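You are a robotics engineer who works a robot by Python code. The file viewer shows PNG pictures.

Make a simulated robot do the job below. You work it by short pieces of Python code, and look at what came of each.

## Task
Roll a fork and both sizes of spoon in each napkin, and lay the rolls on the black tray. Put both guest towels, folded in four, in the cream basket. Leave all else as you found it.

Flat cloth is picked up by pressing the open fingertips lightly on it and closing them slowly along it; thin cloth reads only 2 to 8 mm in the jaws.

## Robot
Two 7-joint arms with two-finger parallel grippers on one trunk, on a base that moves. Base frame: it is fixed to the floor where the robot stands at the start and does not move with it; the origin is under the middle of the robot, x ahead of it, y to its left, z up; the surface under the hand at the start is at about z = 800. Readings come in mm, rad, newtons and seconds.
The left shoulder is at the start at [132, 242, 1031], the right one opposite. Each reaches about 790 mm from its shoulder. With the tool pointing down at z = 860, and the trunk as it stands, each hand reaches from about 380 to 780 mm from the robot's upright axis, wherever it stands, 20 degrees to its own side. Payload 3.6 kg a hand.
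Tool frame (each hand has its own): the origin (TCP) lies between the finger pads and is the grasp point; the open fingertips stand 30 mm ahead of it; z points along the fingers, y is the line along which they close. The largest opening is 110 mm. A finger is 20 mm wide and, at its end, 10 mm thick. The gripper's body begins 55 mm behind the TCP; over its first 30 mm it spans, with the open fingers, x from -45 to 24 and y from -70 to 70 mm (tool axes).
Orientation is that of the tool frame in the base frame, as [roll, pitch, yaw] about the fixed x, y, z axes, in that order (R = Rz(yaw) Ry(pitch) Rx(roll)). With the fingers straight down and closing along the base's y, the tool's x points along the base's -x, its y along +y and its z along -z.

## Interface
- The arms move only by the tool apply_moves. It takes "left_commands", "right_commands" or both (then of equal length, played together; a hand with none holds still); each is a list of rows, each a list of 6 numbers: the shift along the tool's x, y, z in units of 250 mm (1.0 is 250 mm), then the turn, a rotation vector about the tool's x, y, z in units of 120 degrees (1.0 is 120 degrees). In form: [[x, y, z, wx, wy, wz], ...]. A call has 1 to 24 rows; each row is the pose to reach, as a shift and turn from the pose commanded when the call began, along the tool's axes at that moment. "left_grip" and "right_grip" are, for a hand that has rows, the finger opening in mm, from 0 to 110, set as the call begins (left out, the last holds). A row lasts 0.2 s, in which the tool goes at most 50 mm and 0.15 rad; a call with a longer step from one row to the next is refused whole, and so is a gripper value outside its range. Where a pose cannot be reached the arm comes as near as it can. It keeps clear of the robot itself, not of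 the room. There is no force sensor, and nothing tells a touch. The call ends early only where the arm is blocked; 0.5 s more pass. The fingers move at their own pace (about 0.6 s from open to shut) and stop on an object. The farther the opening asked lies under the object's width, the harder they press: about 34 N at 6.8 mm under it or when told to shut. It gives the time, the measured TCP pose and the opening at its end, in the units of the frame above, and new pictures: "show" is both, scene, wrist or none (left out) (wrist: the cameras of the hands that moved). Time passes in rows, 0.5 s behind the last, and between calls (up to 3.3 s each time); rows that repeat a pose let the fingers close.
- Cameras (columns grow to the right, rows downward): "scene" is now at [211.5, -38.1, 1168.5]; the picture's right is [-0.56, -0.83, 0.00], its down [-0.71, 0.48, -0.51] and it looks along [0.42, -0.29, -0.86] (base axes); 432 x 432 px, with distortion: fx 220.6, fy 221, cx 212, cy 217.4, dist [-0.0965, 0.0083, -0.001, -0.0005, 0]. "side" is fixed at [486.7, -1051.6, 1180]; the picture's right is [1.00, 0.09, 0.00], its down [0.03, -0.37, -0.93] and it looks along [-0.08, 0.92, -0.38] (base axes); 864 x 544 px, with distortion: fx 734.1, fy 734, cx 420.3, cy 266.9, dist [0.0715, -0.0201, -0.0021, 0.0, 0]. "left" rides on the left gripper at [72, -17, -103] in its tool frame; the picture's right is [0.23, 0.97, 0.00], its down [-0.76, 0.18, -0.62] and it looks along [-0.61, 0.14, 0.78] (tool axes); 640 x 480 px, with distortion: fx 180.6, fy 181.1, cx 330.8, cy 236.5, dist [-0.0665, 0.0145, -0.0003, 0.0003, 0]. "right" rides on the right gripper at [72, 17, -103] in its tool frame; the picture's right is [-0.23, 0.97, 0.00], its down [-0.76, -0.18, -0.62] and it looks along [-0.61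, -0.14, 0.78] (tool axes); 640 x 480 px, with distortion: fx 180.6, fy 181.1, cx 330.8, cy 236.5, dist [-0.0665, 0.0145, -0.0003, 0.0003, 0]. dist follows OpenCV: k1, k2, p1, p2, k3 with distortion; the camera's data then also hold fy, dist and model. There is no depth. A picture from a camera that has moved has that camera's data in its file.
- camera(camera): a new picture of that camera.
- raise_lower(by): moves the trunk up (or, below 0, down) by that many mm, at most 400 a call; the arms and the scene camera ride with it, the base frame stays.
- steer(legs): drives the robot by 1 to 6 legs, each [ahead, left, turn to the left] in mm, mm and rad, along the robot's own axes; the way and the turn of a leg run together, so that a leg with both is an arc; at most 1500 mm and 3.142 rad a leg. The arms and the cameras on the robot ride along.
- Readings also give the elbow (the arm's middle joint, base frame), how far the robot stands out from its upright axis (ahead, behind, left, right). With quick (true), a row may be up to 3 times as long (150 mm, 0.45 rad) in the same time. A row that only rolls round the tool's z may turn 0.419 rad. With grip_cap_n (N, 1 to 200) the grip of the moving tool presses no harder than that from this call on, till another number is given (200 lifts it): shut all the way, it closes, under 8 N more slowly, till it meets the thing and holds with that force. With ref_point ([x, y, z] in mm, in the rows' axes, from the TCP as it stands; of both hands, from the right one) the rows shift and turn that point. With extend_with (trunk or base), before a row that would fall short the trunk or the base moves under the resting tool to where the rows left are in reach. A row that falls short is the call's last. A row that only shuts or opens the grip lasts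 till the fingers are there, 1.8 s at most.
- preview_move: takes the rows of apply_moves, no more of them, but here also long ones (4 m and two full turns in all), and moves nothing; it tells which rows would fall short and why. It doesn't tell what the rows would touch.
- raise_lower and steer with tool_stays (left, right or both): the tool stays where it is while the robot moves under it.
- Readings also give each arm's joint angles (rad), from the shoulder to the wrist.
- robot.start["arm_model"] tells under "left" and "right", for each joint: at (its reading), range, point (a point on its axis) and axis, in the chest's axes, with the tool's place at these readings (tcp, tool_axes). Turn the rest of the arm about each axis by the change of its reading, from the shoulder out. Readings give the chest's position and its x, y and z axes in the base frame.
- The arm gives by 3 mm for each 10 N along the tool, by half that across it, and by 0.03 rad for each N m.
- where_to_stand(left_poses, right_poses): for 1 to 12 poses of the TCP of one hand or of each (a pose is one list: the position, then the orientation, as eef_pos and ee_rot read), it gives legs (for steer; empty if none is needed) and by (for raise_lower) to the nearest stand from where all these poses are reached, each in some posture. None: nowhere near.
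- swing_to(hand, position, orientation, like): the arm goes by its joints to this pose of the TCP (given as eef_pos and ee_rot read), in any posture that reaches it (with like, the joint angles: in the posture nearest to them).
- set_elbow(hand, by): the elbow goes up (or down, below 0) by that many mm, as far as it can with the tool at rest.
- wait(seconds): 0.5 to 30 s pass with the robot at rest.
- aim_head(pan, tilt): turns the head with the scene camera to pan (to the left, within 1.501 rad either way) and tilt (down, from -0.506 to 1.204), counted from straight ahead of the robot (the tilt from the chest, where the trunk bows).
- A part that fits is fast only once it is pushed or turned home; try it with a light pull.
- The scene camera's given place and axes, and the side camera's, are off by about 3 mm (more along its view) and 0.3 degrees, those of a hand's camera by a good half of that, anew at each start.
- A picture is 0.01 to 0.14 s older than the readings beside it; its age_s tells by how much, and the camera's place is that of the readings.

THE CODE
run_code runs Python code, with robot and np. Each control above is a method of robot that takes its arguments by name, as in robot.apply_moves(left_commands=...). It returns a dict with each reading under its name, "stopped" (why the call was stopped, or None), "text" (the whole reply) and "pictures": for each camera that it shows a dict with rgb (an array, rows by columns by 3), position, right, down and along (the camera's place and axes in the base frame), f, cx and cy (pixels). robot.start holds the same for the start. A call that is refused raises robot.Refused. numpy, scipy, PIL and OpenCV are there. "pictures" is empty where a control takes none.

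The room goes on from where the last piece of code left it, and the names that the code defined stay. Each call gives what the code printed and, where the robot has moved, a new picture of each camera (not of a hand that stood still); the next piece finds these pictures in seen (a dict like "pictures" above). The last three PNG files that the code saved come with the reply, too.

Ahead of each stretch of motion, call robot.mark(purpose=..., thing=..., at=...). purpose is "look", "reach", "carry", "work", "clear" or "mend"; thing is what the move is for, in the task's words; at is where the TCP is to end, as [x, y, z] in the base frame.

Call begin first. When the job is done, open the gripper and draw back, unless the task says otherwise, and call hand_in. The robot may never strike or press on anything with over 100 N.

Request:
begin()

```text
The code runs in /workdir/runs/start0.
time_s: 0.0
left_eef_pos: [411.3, 16.2, 1023.7]
left_ee_rot: [3.141, -0.001, 3.14]
left_grip_width: 109.9
left_joint angles: [2.597, 0.284, -1.707, 1.871, 2.787, -1.759, 2.042]
left_elbow: [368.4, 301.6, 1227.2]
right_eef_pos: [423.8, -297.4, 1047.0]
right_ee_rot: [3.14, 0.001, -3.141]
right_grip_width: 110.0
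right_joint angles: [2.831, 1.093, -1.967, 2.049, -1.799, 2.241, -3.011]
right_elbow: [237.5, -504.4, 1159.2]
trunk travel left (down, up): [-150.0, 613.0]
robot x, y, heading: [-3.3, 1.1, 0.002]
stands out: [479.0, 276.0, 357.0, 579.0]
chest position: [112.8, -0.7, 1037.7]
chest axes: [[0.9496, 0.0, -0.3133], [0.0, 1.0, 0.0001], [0.3133, -0.0001, 0.9496]]
head pan, tilt: [-0.597, 1.033]
at 0 s; pictures: scene, right, left, side
```

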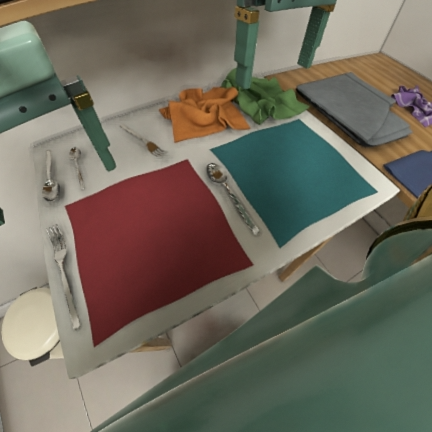

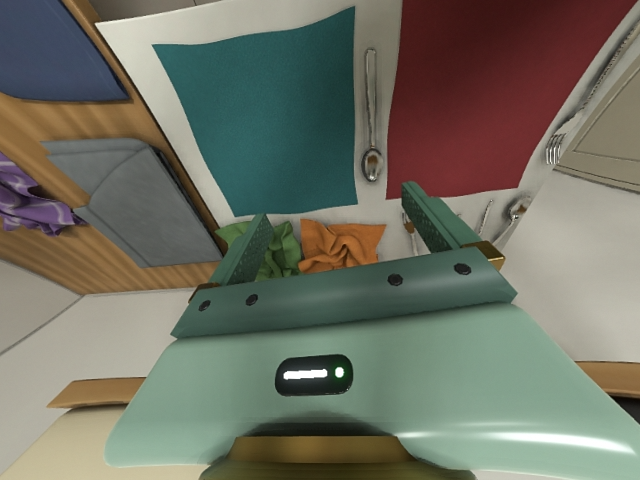

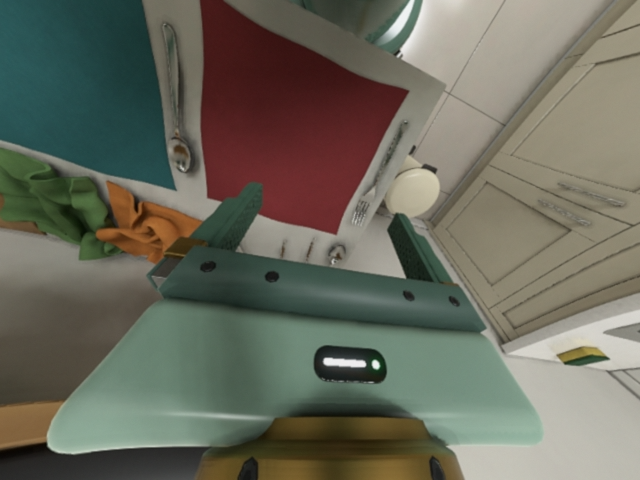

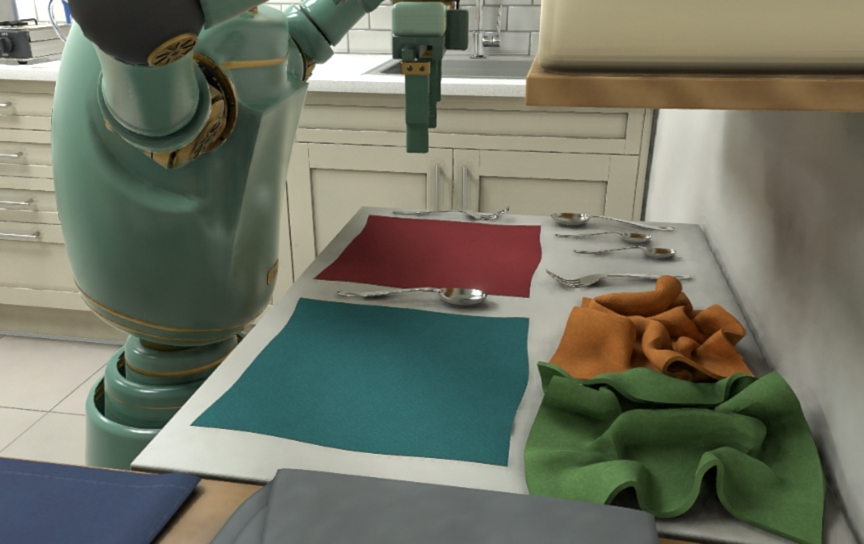

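```python
import numpy as np, cv2, json
from PIL import Image
s=robot.start
for k,v in s.items():
    if k not in('pictures','text'): print(k, v)
for k,p in s['pictures'].items():
    print(k,{a:(b if a!='rgb' else b.shape) for a,b in p.items()})
def save(img,name,scale=1,crop=None):
    if isinstance(img,dict): img=img['rgb']
    if crop is not None:
        x0,y0,x1,y1=crop; img=img[y0:y1,x0:x1]
    img=cv2.resize(np.ascontiguousarray(img),None,fx=scale,fy=scale,interpolation=cv2.INTER_CUBIC)
    Image.fromarray(img).save(name)
save(s['pictures']['scene'],'a.png',2.5)
save(s['pictures']['side'],'b.png',1.7)
```

```text
stopped None
time_s 0.0
left_eef_pos [411.3, 16.2, 1023.7]
left_ee_rot [3.141, -0.001, 3.14]
left_grip_width 109.9
left_joint angles [2.597, 0.284, -1.707, 1.871, 2.787, -1.759, 2.042]
left_elbow [368.4, 301.6, 1227.2]
right_eef_pos [423.8, -297.4, 1047.0]
right_ee_rot [3.14, 0.001, -3.141]
right_grip_width 110.0
right_joint angles [2.831, 1.093, -1.967, 2.049, -1.799, 2.241, -3.011]
right_elbow [237.5, -504.4, 1159.2]
trunk travel left (down, up) [-150.0, 613.0]
robot x, y, heading [-3.3, 1.1, 0.002]
stands out [479.0, 276.0, 357.0, 579.0]
chest position [112.8, -0.7, 1037.7]
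chest axes [[0.9496, 0.0, -0.3133], [0.0, 1.0, 0.0001], [0.3133, -0.0001, 0.9496]]
head pan, tilt [-0.597, 1.033]
arm_model {'left': {'at': [2.59775, 0.28484, -1.70746, 1.87047, 2.78781, -1.75894, 2.04273], 'range': [[-1.15192, 2.96706], [-0.40143, 2.56563], [-2.56563, 2.56563], [0.03491, 2.51327], [-2.86234, 2.86234], [-2.86234, 2.86234], [-3.00197, 3.00197]], 'point': [[19.3, 173.8, 0.1], [19.3, 241.9, 0.1], [65.7, 268.2, 77.0], [181.6, 301.9, 261.3], [207.1, 210.1, 278.1], [227.2, 16.0, 262.1], [244.4, 16.0, 209.8]], 'axis': [[0.0, -1.0, 0.0001], [-0.8561, 0.0001, 0.5168], [-0.496, -0.2812, -0.8215], [0.8283, 0.1306, -0.5448], [-0.1025, 0.9914, 0.0819], [-0.8893, 0.3933, 0.2332], [-0.3134, 0.0, 0.9496]], 'slides': [False, False, False, False, False, False, False], 'tcp': [286.8, 16.0, 81.6], 'tool_axes': [[-0.9496, -0.0005, -0.3134], [-0.0005, 1.0, -0.0002], [0.3134, 0.0, -0.9496]]}, 'right': {'at': [2.83057, 1.09275, -1.96646, 2.04832, -1.79926, 2.24188, -3.00999], 'range': [[-1.15192, 2.96706], [-0.40143, 2.56563], [-2.56563, 2.56563], [0.03491, 2.51327], [-2.86234, 2.86234], [-2.86234, 2.86234], [-3.00197, 3.00197]], 'point': [[19.3, -173.5, 0.1], [19.3, -241.6, 0.1], [32.4, -324.7, 41.2], [81.1, -506.2, 156.1], [137.6, -451.2, 212.0], [232.3, -297.4, 287.8], [249.5, -297.4, 235.6]], 'axis': [[0.0, -1.0, 0.0001], [0.9522, -0.0001, -0.3055], [0.1405, -0.8879, 0.4381], [-0.7741, 0.1774, 0.6077], [0.4837, 0.7851, 0.3869], [0.0492, 0.8584, -0.5106], [0.3133, -0.0002, -0.9497]], 'slides': [False, False, False, False, False, False, False], 'tcp': [291.8, -297.4, 107.4], 'tool_axes': [[-0.9497, 0.0005, -0.3133], [0.0005, 1.0, -0.0001], [0.3133, -0.0002, -0.9497]]}}
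scene {'position': array([ 211.5,  -38.1, 1168.5]), 'right': array([-5.625e-01, -8.268e-01,  2.000e-04]), 'down': array([-0.7105,  0.4832, -0.5116]), 'along': array([ 0.4228, -0.288 , -0.8592]), 'f': 220.6, 'cx': 212.0, 'cy': 217.4, 'fy': 221.0, 'dist': array([-0.0965,  0.0083, -0.001 , -0.0005,  0.    ]), 'model': 'radial', 'age_s': 0.03, 'rgb': (432, 432, 3)}
right {'position': array([ 351.5, -280.3, 1150.9]), 'right': array([2.274e-01, 9.738e-01, 4.000e-04]), 'down': array([ 0.7623, -0.1783,  0.6222]), 'along': array([ 0.6059, -0.1412, -0.7829]), 'f': 180.6, 'cx': 330.8, 'cy': 236.5, 'fy': 181.1, 'dist': array([-0.0665,  0.0145, -0.0003,  0.0003,  0.    ]), 'model': 'radial', 'age_s': 0.043, 'rgb': (480, 640, 3)}
left {'position': array([ 340.5,   -1.2, 1127.5]), 'right': array([-0.2286,  0.9735,  0.0015]), 'down': array([0.763 , 0.1782, 0.6214]), 'along': array([ 0.6047,  0.1431, -0.7834]), 'f': 180.6, 'cx': 330.8, 'cy': 236.5, 'fy': 181.1, 'dist': array([-0.0665,  0.0145, -0.0003,  0.0003,  0.    ]), 'model': 'radial', 'age_s': 0.038, 'rgb': (480, 640, 3)}
side {'position': array([  486.7, -1051.6,  1180. ]), 'right': array([0.9964, 0.0851, 0.    ]), 'down': array([ 0.032 , -0.3748, -0.9266]), 'along': array([-0.0789,  0.9232, -0.3761]), 'f': 734.1, 'cx': 420.3, 'cy': 266.9, 'fy': 734.0, 'dist': array([ 0.0715, -0.0201, -0.0021,  0.    ,  0.    ]), 'model': 'radial', 'age_s': 0.05, 'rgb': (544, 864, 3)}
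at 0 s; pictures: a.png, b.png
```

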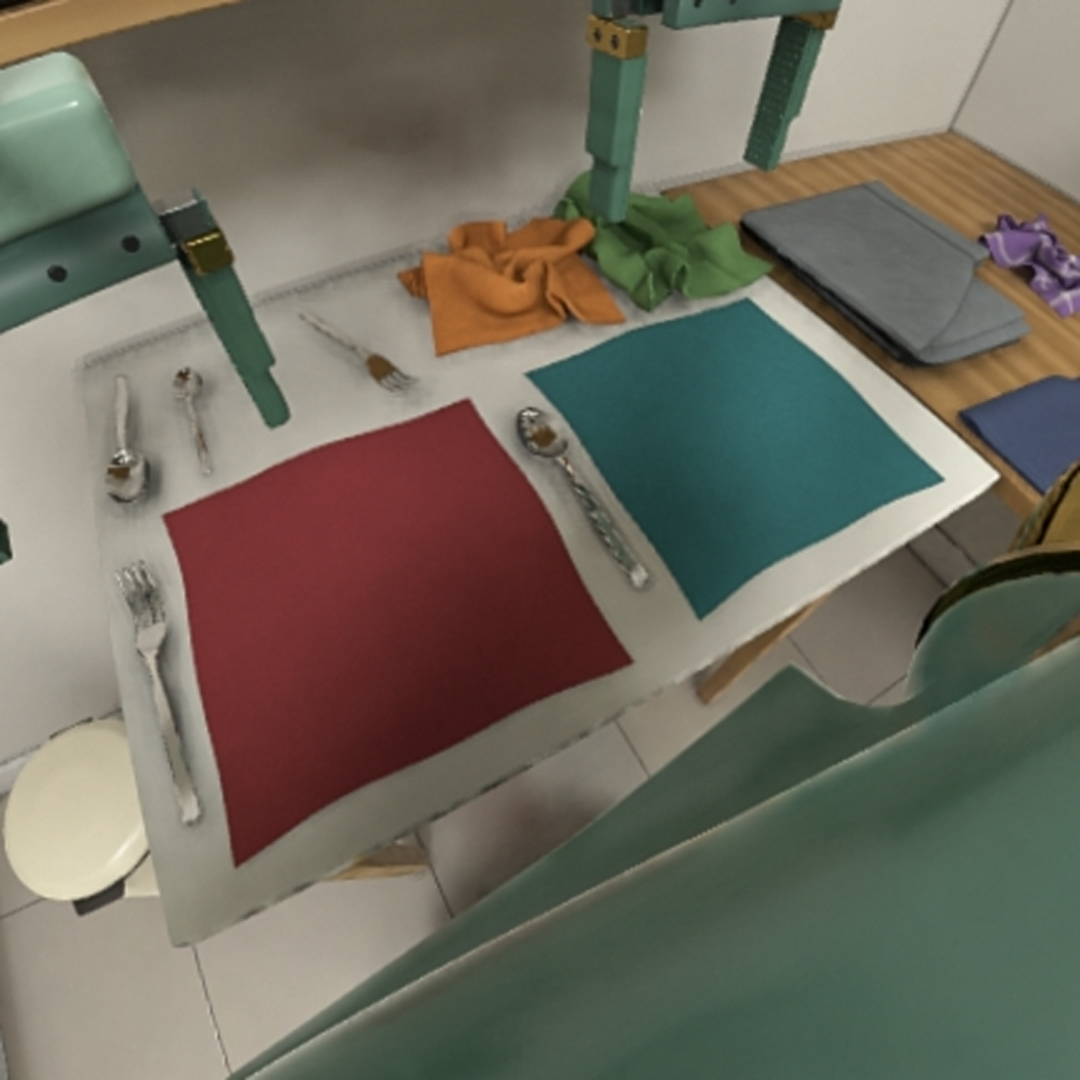

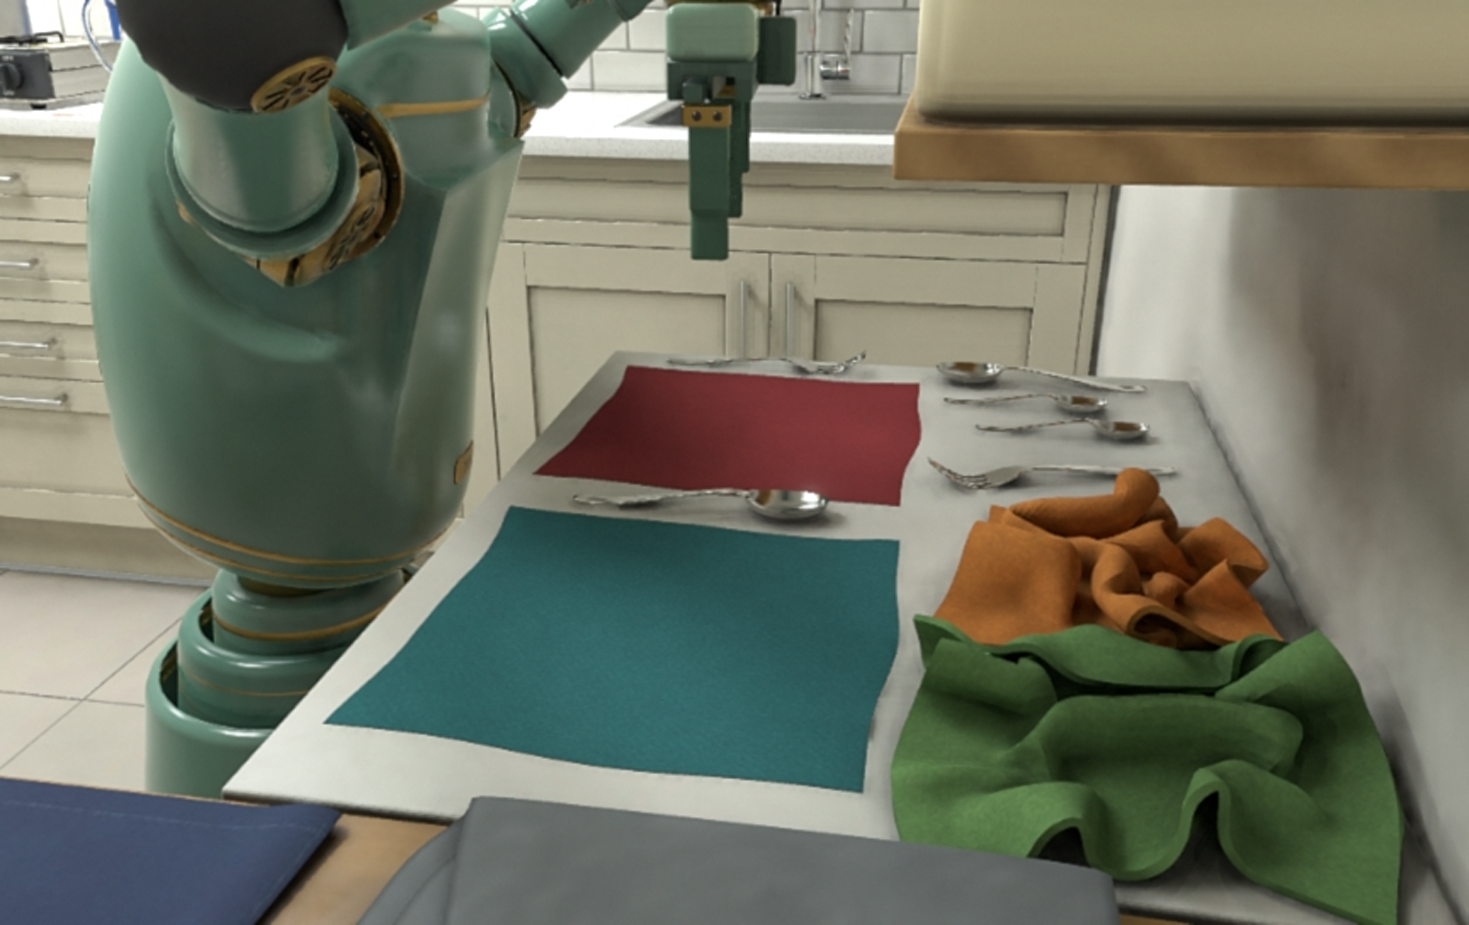

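```python
from scipy.spatial.transform import Rotation as Rot
def KD(p):
    return np.array([[p['f'],0,p['cx']],[0,p.get('fy',p['f']),p['cy']],[0,0,1.]]), np.array(p['dist'],float)
def RC(p):
    R=np.array([p['right'],p['down'],p['along']],float).T
    u,_,vt=np.linalg.svd(R); return u@vt
def ray(p,uv):
    K,D=KD(p)
    uv=np.array(uv,float).reshape(-1,1,2)
    n=cv2.undistortPointsIter(uv,K,D,None,None,(cv2.TERM_CRITERIA_COUNT|cv2.TERM_CRITERIA_EPS,100,1e-9)).reshape(-1,2)
    d=np.c_[n,np.ones(len(n))]@RC(p).T
    return d/np.linalg.norm(d,axis=1,keepdims=True)
def onz(p,uv,z):
    d=ray(p,uv); o=np.array(p['position'],float)
    r=o+d*((z-o[2])/d[:,2])[:,None]
    return r[0] if np.ndim(uv)==1 else r
def proj(p,P):
    P=np.array(P,float); sh=P.shape
    c=(P.reshape(-1,3)-np.array(p['position']))@RC(p)
    x=c[:,0]/c[:,2]; y=c[:,1]/c[:,2]
    k1,k2,p1,p2,k3=p['dist']; r2=x*x+y*y
    f=1+k1*r2+k2*r2*r2+k3*r2**3
    xd=x*f+2*p1*x*y+p2*(r2+2*x*x); yd=y*f+p1*(r2+2*y*y)+2*p2*x*y
    uv=np.c_[p['f']*xd+p['cx'],p.get('fy',p['f'])*yd+p['cy']]
    uv[c[:,2]<=1]=-1e4
    return uv.reshape(sh[:-1]+(2,))
def tri(obs):
    A=np.zeros((3,3));b=np.zeros(3); L=[]
    for p,uv in obs:
        d=ray(p,uv)[0];o=np.array(p['position'],float);M=np.eye(3)-np.outer(d,d);A+=M;b+=M@o;L.append((M,o))
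    X=np.linalg.solve(A,b)
    return X.round(1),[round(float(np.linalg.norm(M@(X-o))),1) for M,o in L]
def ortho(p,z,xr=(150,800),yr=(-650,300),s=1.4,name=None,grid=50):
    # picture: up = +x, left = +y
    xs=np.arange(xr[1],xr[0],-1/s); ys=np.arange(yr[1],yr[0],-1/s)
    Y,X=np.meshgrid(ys,xs)
    uv=proj(p,np.stack([X,Y,np.full_like(X,z)],-1)).astype(np.float32)
    im=cv2.remap(np.ascontiguousarray(p['rgb']),uv[...,0],uv[...,1],cv2.INTER_CUBIC)
    if grid:
        ov=im.copy()
        for x in range(int(np.ceil(xr[0]/grid))*grid,int(xr[1])+1,grid):
            r=int(round((xr[1]-x)*s)); cv2.line(ov,(0,r),(im.shape[1],r),(255,255,0),1)
        for y in range(int(np.ceil(yr[0]/grid))*grid,int(yr[1])+1,grid):
            c=int(round((yr[1]-y)*s)); cv2.line(ov,(c,0),(c,im.shape[0]),(255,255,0),1)
        im=cv2.addWeighted(im,0.75,ov,0.25,0)
        for x in range(int(np.ceil(xr[0]/grid))*grid,int(xr[1])+1,grid):
            r=int(round((xr[1]-x)*s)); cv2.putText(im,str(x),(2,r-2),0,0.42,(255,255,0),1,cv2.LINE_AA)
        for y in range(int(np.ceil(yr[0]/grid))*grid,int(yr[1])+1,grid):
            c=int(round((yr[1]-y)*s)); cv2.putText(im,str(y),(c+2,12),0,0.42,(255,255,0),1,cv2.LINE_AA)
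    if name: Image.fromarray(im).save(name)
    return im
P0=s['pictures']
sc,sd,le,ri=P0['scene'],P0['side'],P0['left'],P0['right']
print('teal near right',tri([(sc,(376.8,192)),(sd,(192,425)),(ri,(153,44))]))
print('teal far right',tri([(sc,(299,119)),(sd,(507,465)),(ri,(235,217))]))
print('teal far left',tri([(sc,(210.5,149.5)),(sd,(529,318)),(ri,(358,204)),(le,(176,190))]))
print('teal near left',tri([(sc,(280.5,247.5)),(sd,(301,298)),(ri,(355,6))]))
print('red far right',tri([(sc,(187.5,159.5)),(sd,(529,297)),(ri,(387,199)),(le,(207,197))]))
print('red far left',tri([(sc,(65,206.5)),(sd,(540,226)),(ri,(518,188)),(le,(337,235))]))
print('red near left',tri([(sc,(94,346.5)),(sd,(369,215)),(le,(409,90))]))
print('red near right',tri([(sc,(253,264.5)),(sd,(314,278))]))
ortho(sc,800,name='a.png');ortho(ri,800,name='b.png');ortho(le,800,name='c.png')
```

```text
teal near right (array([ 235.5, -507.6,  798.4]), [5.4, 1.3, 4.4])
teal far right (array([ 517.1, -544.4,  799.6]), [4.3, 1.9, 3.1])
teal far left (array([ 548.2, -266.1,  801.3]), [2.7, 1.6, 0.7, 2.5])
teal near left (array([ 267. , -228.9,  799.3]), [3.2, 1.6, 3.1])
red far right (array([ 550.8, -204.4,  801. ]), [3.2, 2.0, 1.6, 3.7])
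red far left (array([583.7,  74.7, 801.6]), [3.3, 3.5, 2.3, 3.6])
red near left (array([303.2, 110.8, 798.5]), [4.2, 2.3, 2.8])
red near right (array([ 271.9, -167.8,  799.5]), [2.3, 2.3])
at 0 s; pictures: a.png, b.png, c.png
```

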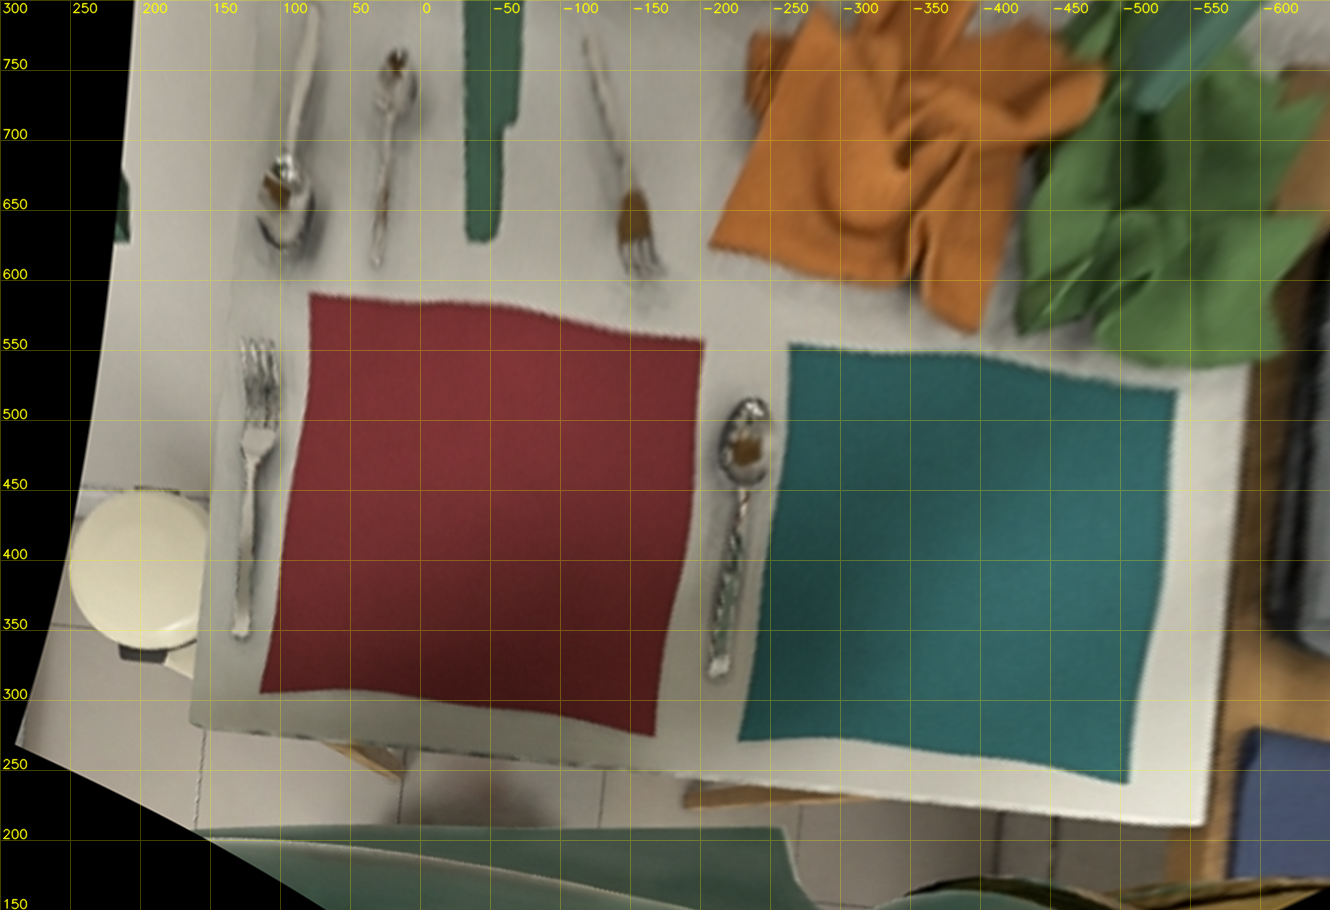

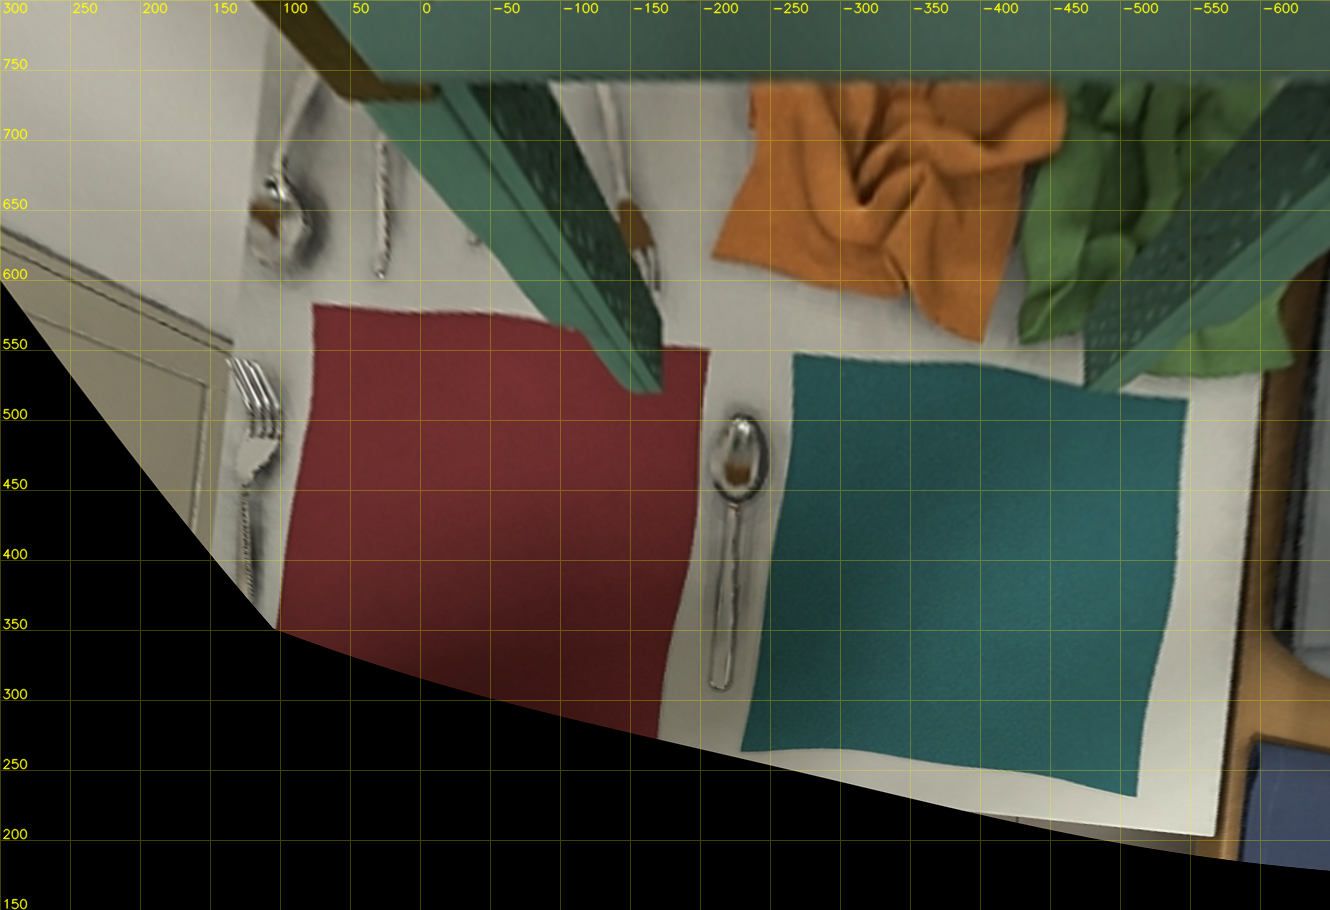

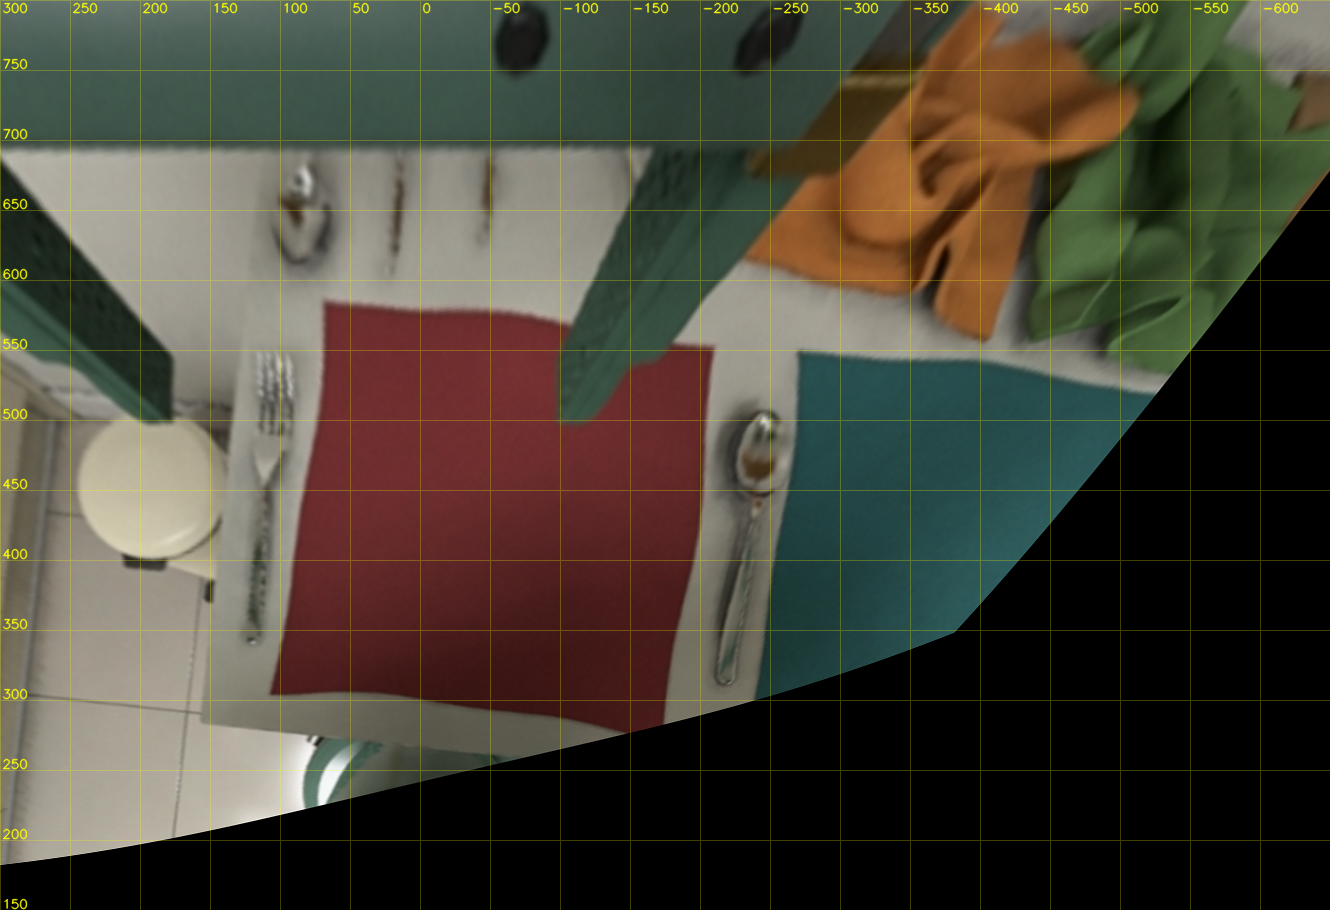

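```python
robot.mark(purpose="look",thing="black tray and cream basket",at=[411,16,1024])
r=robot.aim_head(pan=-0.3,tilt=0.1)
print(r['text'])
H1=r['pictures']['scene']; save(H1,'a.png',2.5)
```

```text
time_s: 1.6
left_eef_pos: [411.4, 16.6, 1024.0]
left_ee_rot: [3.141, -0.003, 3.14]
left_grip_width: 109.9
left_joint angles: [2.599, 0.286, -1.707, 1.869, 2.789, -1.761, 2.042]
left_elbow: [367.1, 303.4, 1225.9]
right_eef_pos: [423.6, -297.0, 1047.4]
right_ee_rot: [3.14, -0.001, -3.141]
right_grip_width: 110.0
right_joint angles: [2.831, 1.091, -1.965, 2.047, -1.798, 2.243, -3.009]
right_elbow: [238.6, -504.4, 1158.9]
trunk travel left (down, up): [-150.0, 613.0]
robot x, y, heading: [-3.3, 1.1, 0.002]
stands out: [479.0, 276.0, 357.0, 578.0]
chest position: [112.8, -0.7, 1037.7]
chest axes: [[0.9496, 0.0, -0.3133], [0.0, 1.0, 0.0001], [0.3133, -0.0001, 0.9496]]
head pan, tilt: [-0.298, 0.099]
at 2 s; pictures: scene, side, a.png
```

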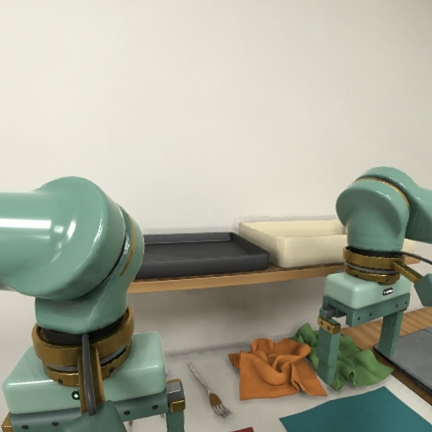

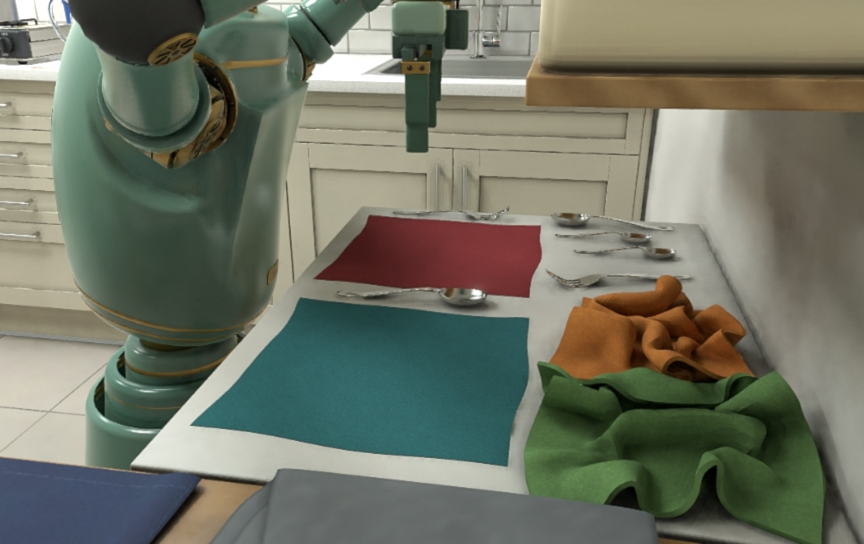

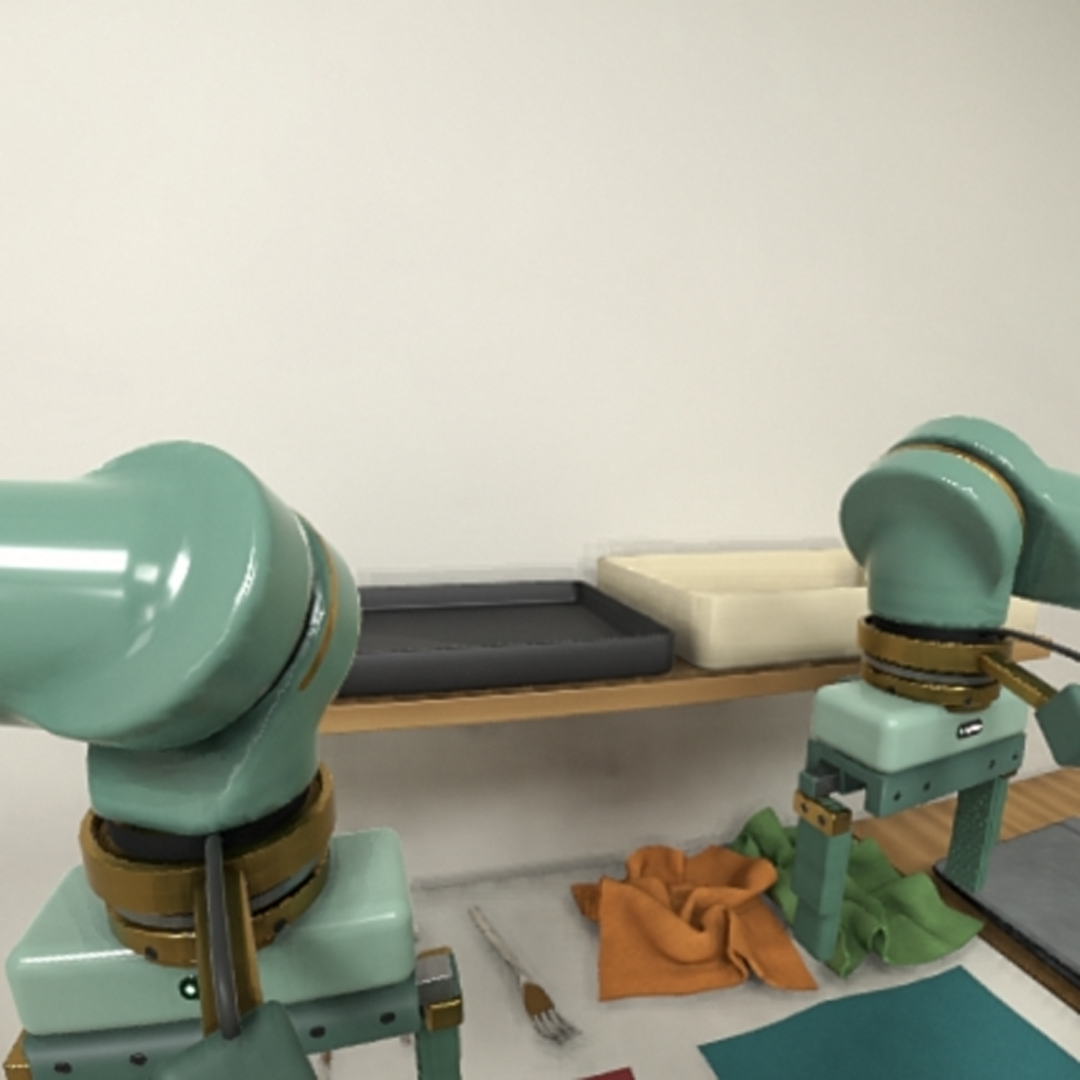

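```python
print({a:b for a,b in H1.items() if a!='rgb'})
save(H1,'a.png',5,(130,190,432,320))
save(sd,'b.png',3,(480,0,864,200))
save(ri,'c.png',3,(0,280,260,480))
```

```text
{'position': array([ 243.7,  -27.3, 1248.8]), 'right': array([-2.947e-01, -9.556e-01,  1.000e-04]), 'down': array([-0.0961,  0.0296, -0.9949]), 'along': array([ 0.9507, -0.2932, -0.1005]), 'f': 220.6, 'cx': 212.0, 'cy': 217.4, 'fy': 221.0, 'dist': array([-0.0965,  0.0083, -0.001 , -0.0005,  0.    ]), 'model': 'radial', 'age_s': 0.046}
at 2 s; pictures: a.png, b.png, c.png
```

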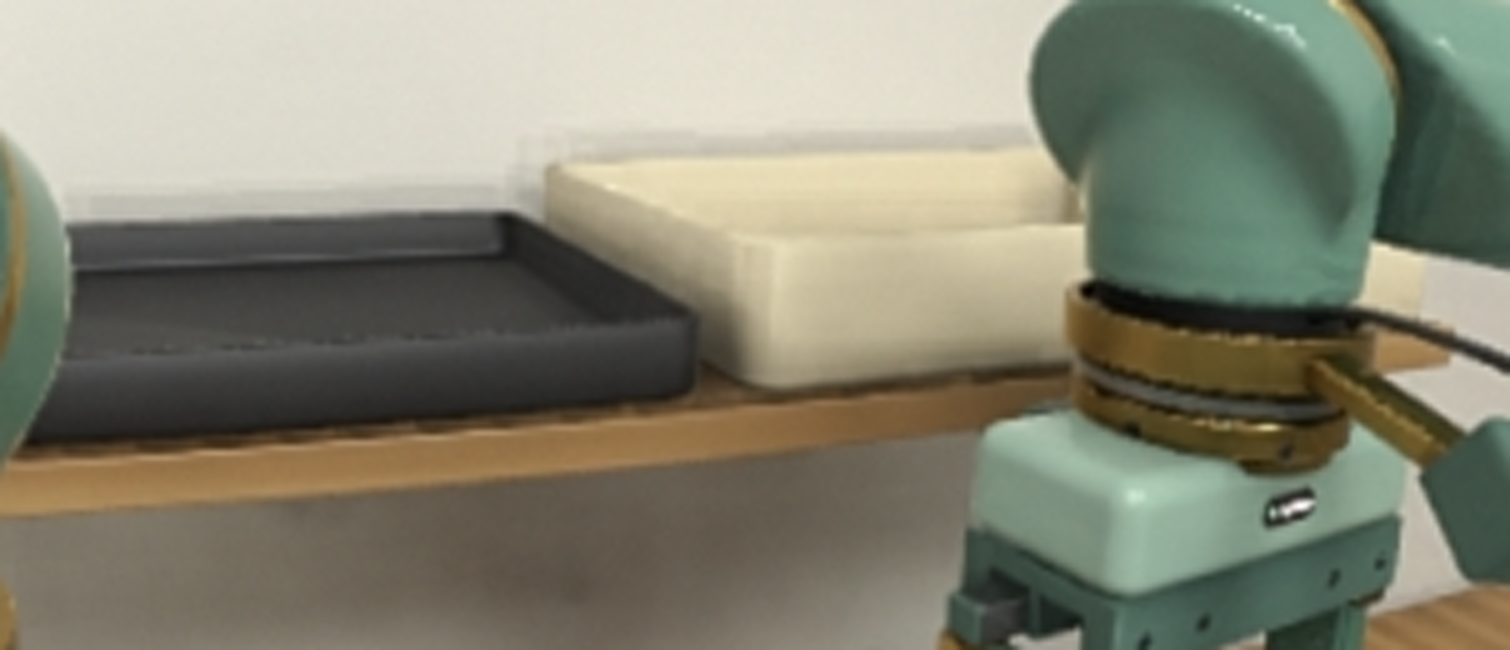

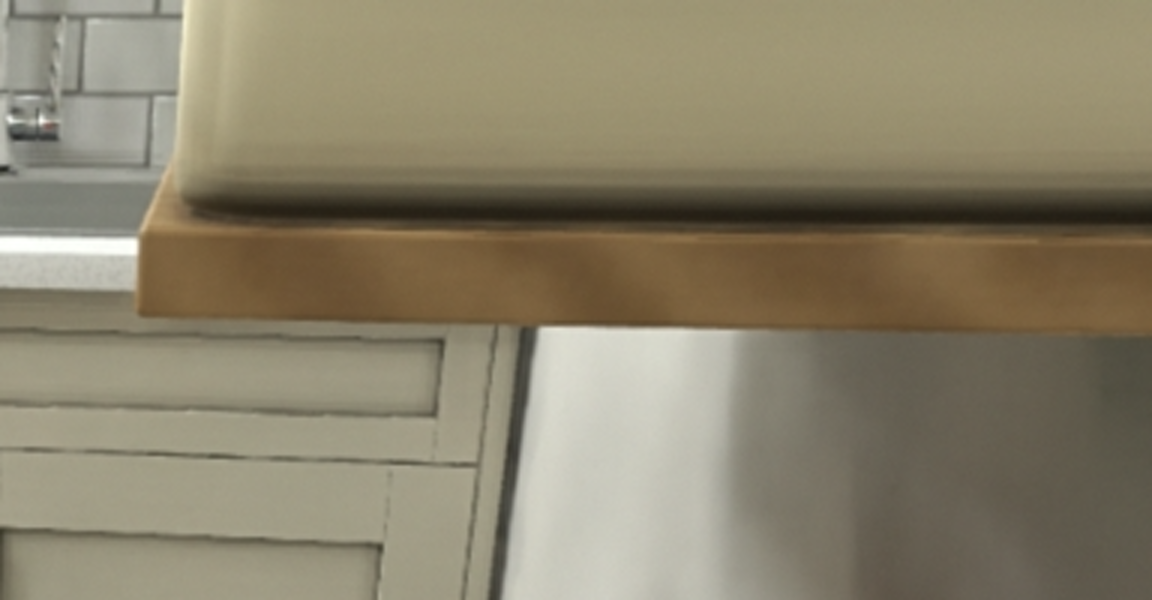

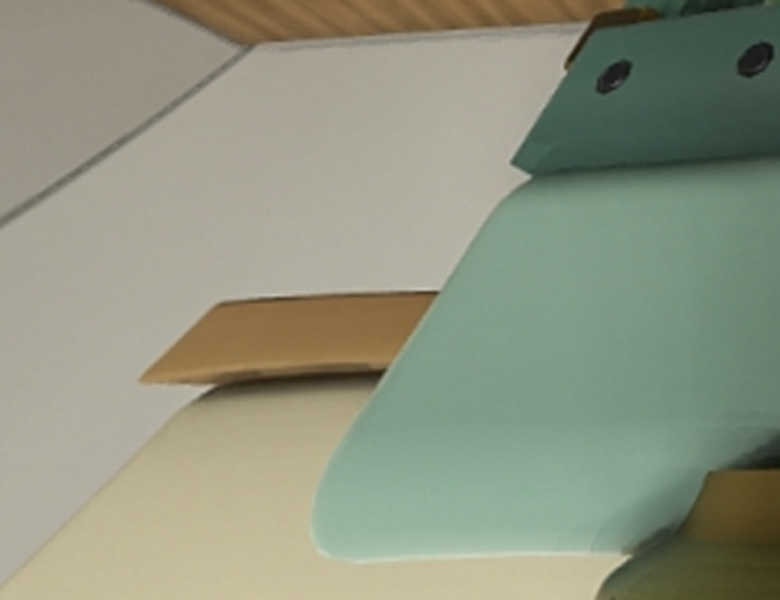

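```python
a=tri([(H1,(130+1451/5,190+362/5)),(sd,(480+137/3,316/3)),(ri,(219/3,280+302/3))]);print('shelf bottom corner',a)
b=tri([(H1,(130+1451/5,190+328/5)),(sd,(480+140/3,233/3)),(ri,(138/3,280+381/3))]);print('shelf top corner',b)
zs=b[0][2]
def h(u,v): return (130+u/5,190+v/5)
for n,uv in [('shelf top edge L',(0,462)),('shelf top edge mid',(700,409)),('tray bot L',(30,445)),('tray bot R',(690,393)),('basket bot L',(770,388)),('basket bot mid',(1060,364))]:
    print(n,onz(H1,h(*uv),zs).round())
for n,uv in [('shelf bot edge L',(0,518)),('shelf bot edge',(980,430))]:
    print(n,onz(H1,h(*uv),a[0][2]).round())
for dz in (25,30,35):
  print(dz,[onz(H1,h(*uv),zs+dz).round() for uv in [(690,317),(510,212),(70,228),(60,358)]])
for dz in (55,60,65):
  print(dz,[onz(H1,h(*uv),zs+dz).round() for uv in [(765,238),(550,165),(1075,148),(1425,245)]])
print('wall/table', onz(sd,(700,225),800), onz(sc,(32,143),800), onz(sc,(170,99),800))
# table corners
print(onz(sd,(131,467),800),onz(sd,(361,207),800))
```

```text
shelf bottom corner (array([ 513.3, -595.9, 1104.6]), [2.5, 2.7, 2.2])
shelf top corner (array([ 512.9, -592.8, 1120.9]), [3.2, 3.0, 3.5])
shelf top edge L [ 574.   -2. 1121.]
shelf top edge mid [ 555. -225. 1121.]
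tray bot L [ 586.  -10. 1121.]
tray bot R [ 570. -231. 1121.]
basket bot L [ 565. -261. 1121.]
basket bot mid [ 549. -383. 1121.]
shelf bot edge L [ 5.710e+02 -1.000e+00  1.105e+03]
shelf bot edge [ 539. -334. 1105.]
25 [array([ 578., -235., 1146.]), array([ 805., -259., 1146.]), array([ 824.,  -24., 1146.]), array([ 593.,  -20., 1146.])]
30 [array([ 562., -225., 1151.]), array([ 778., -247., 1151.]), array([ 796.,  -24., 1151.]), array([ 576.,  -21., 1151.])]
35 [array([ 546., -215., 1156.]), array([ 751., -236., 1156.]), array([ 768.,  -24., 1156.]), array([ 559.,  -21., 1156.])]
55 [array([ 564., -255., 1176.]), array([ 772., -267., 1176.]), array([ 745., -612., 1176.]), array([ 468., -467., 1176.])]
60 [array([ 542., -239., 1181.]), array([ 735., -251., 1181.]), array([ 711., -572., 1181.]), array([ 452., -437., 1181.])]
65 [array([ 520., -224., 1186.]), array([ 699., -234., 1186.]), array([ 677., -532., 1186.]), array([ 437., -407., 1186.])]
wall/table [832.76983126  93.33963797 800.        ] [858.26950051 109.03117171 800.        ] [ 803.11242427 -289.01242416  800.        ]
[ 208.82053475 -572.31441138  800.        ] [282.10174274 145.25053261 800.        ]
at 2 s; pictures: none, as the robot has not moved
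```

```python
robot.mark(purpose="look",thing="room beside the table",at=[424,-297,1047])
r=robot.aim_head(pan=-1.35,tilt=0.6)
H2=r['pictures']['scene']; save(H2,'a.png',2.5)
ortho(H2,800,xr=(-500,850),yr=(-1300,0),s=0.8,name='b.png',grid=100)
print(robot.preview_move(left_commands=[[0.1,0,0.5,0,0,0]]))
```

```text
{'stopped': None, 'text': 'every row is in reach', 'every row is in reach': '', 'pictures': {}}
at 3 s; pictures: scene, side, a.png, b.png
```

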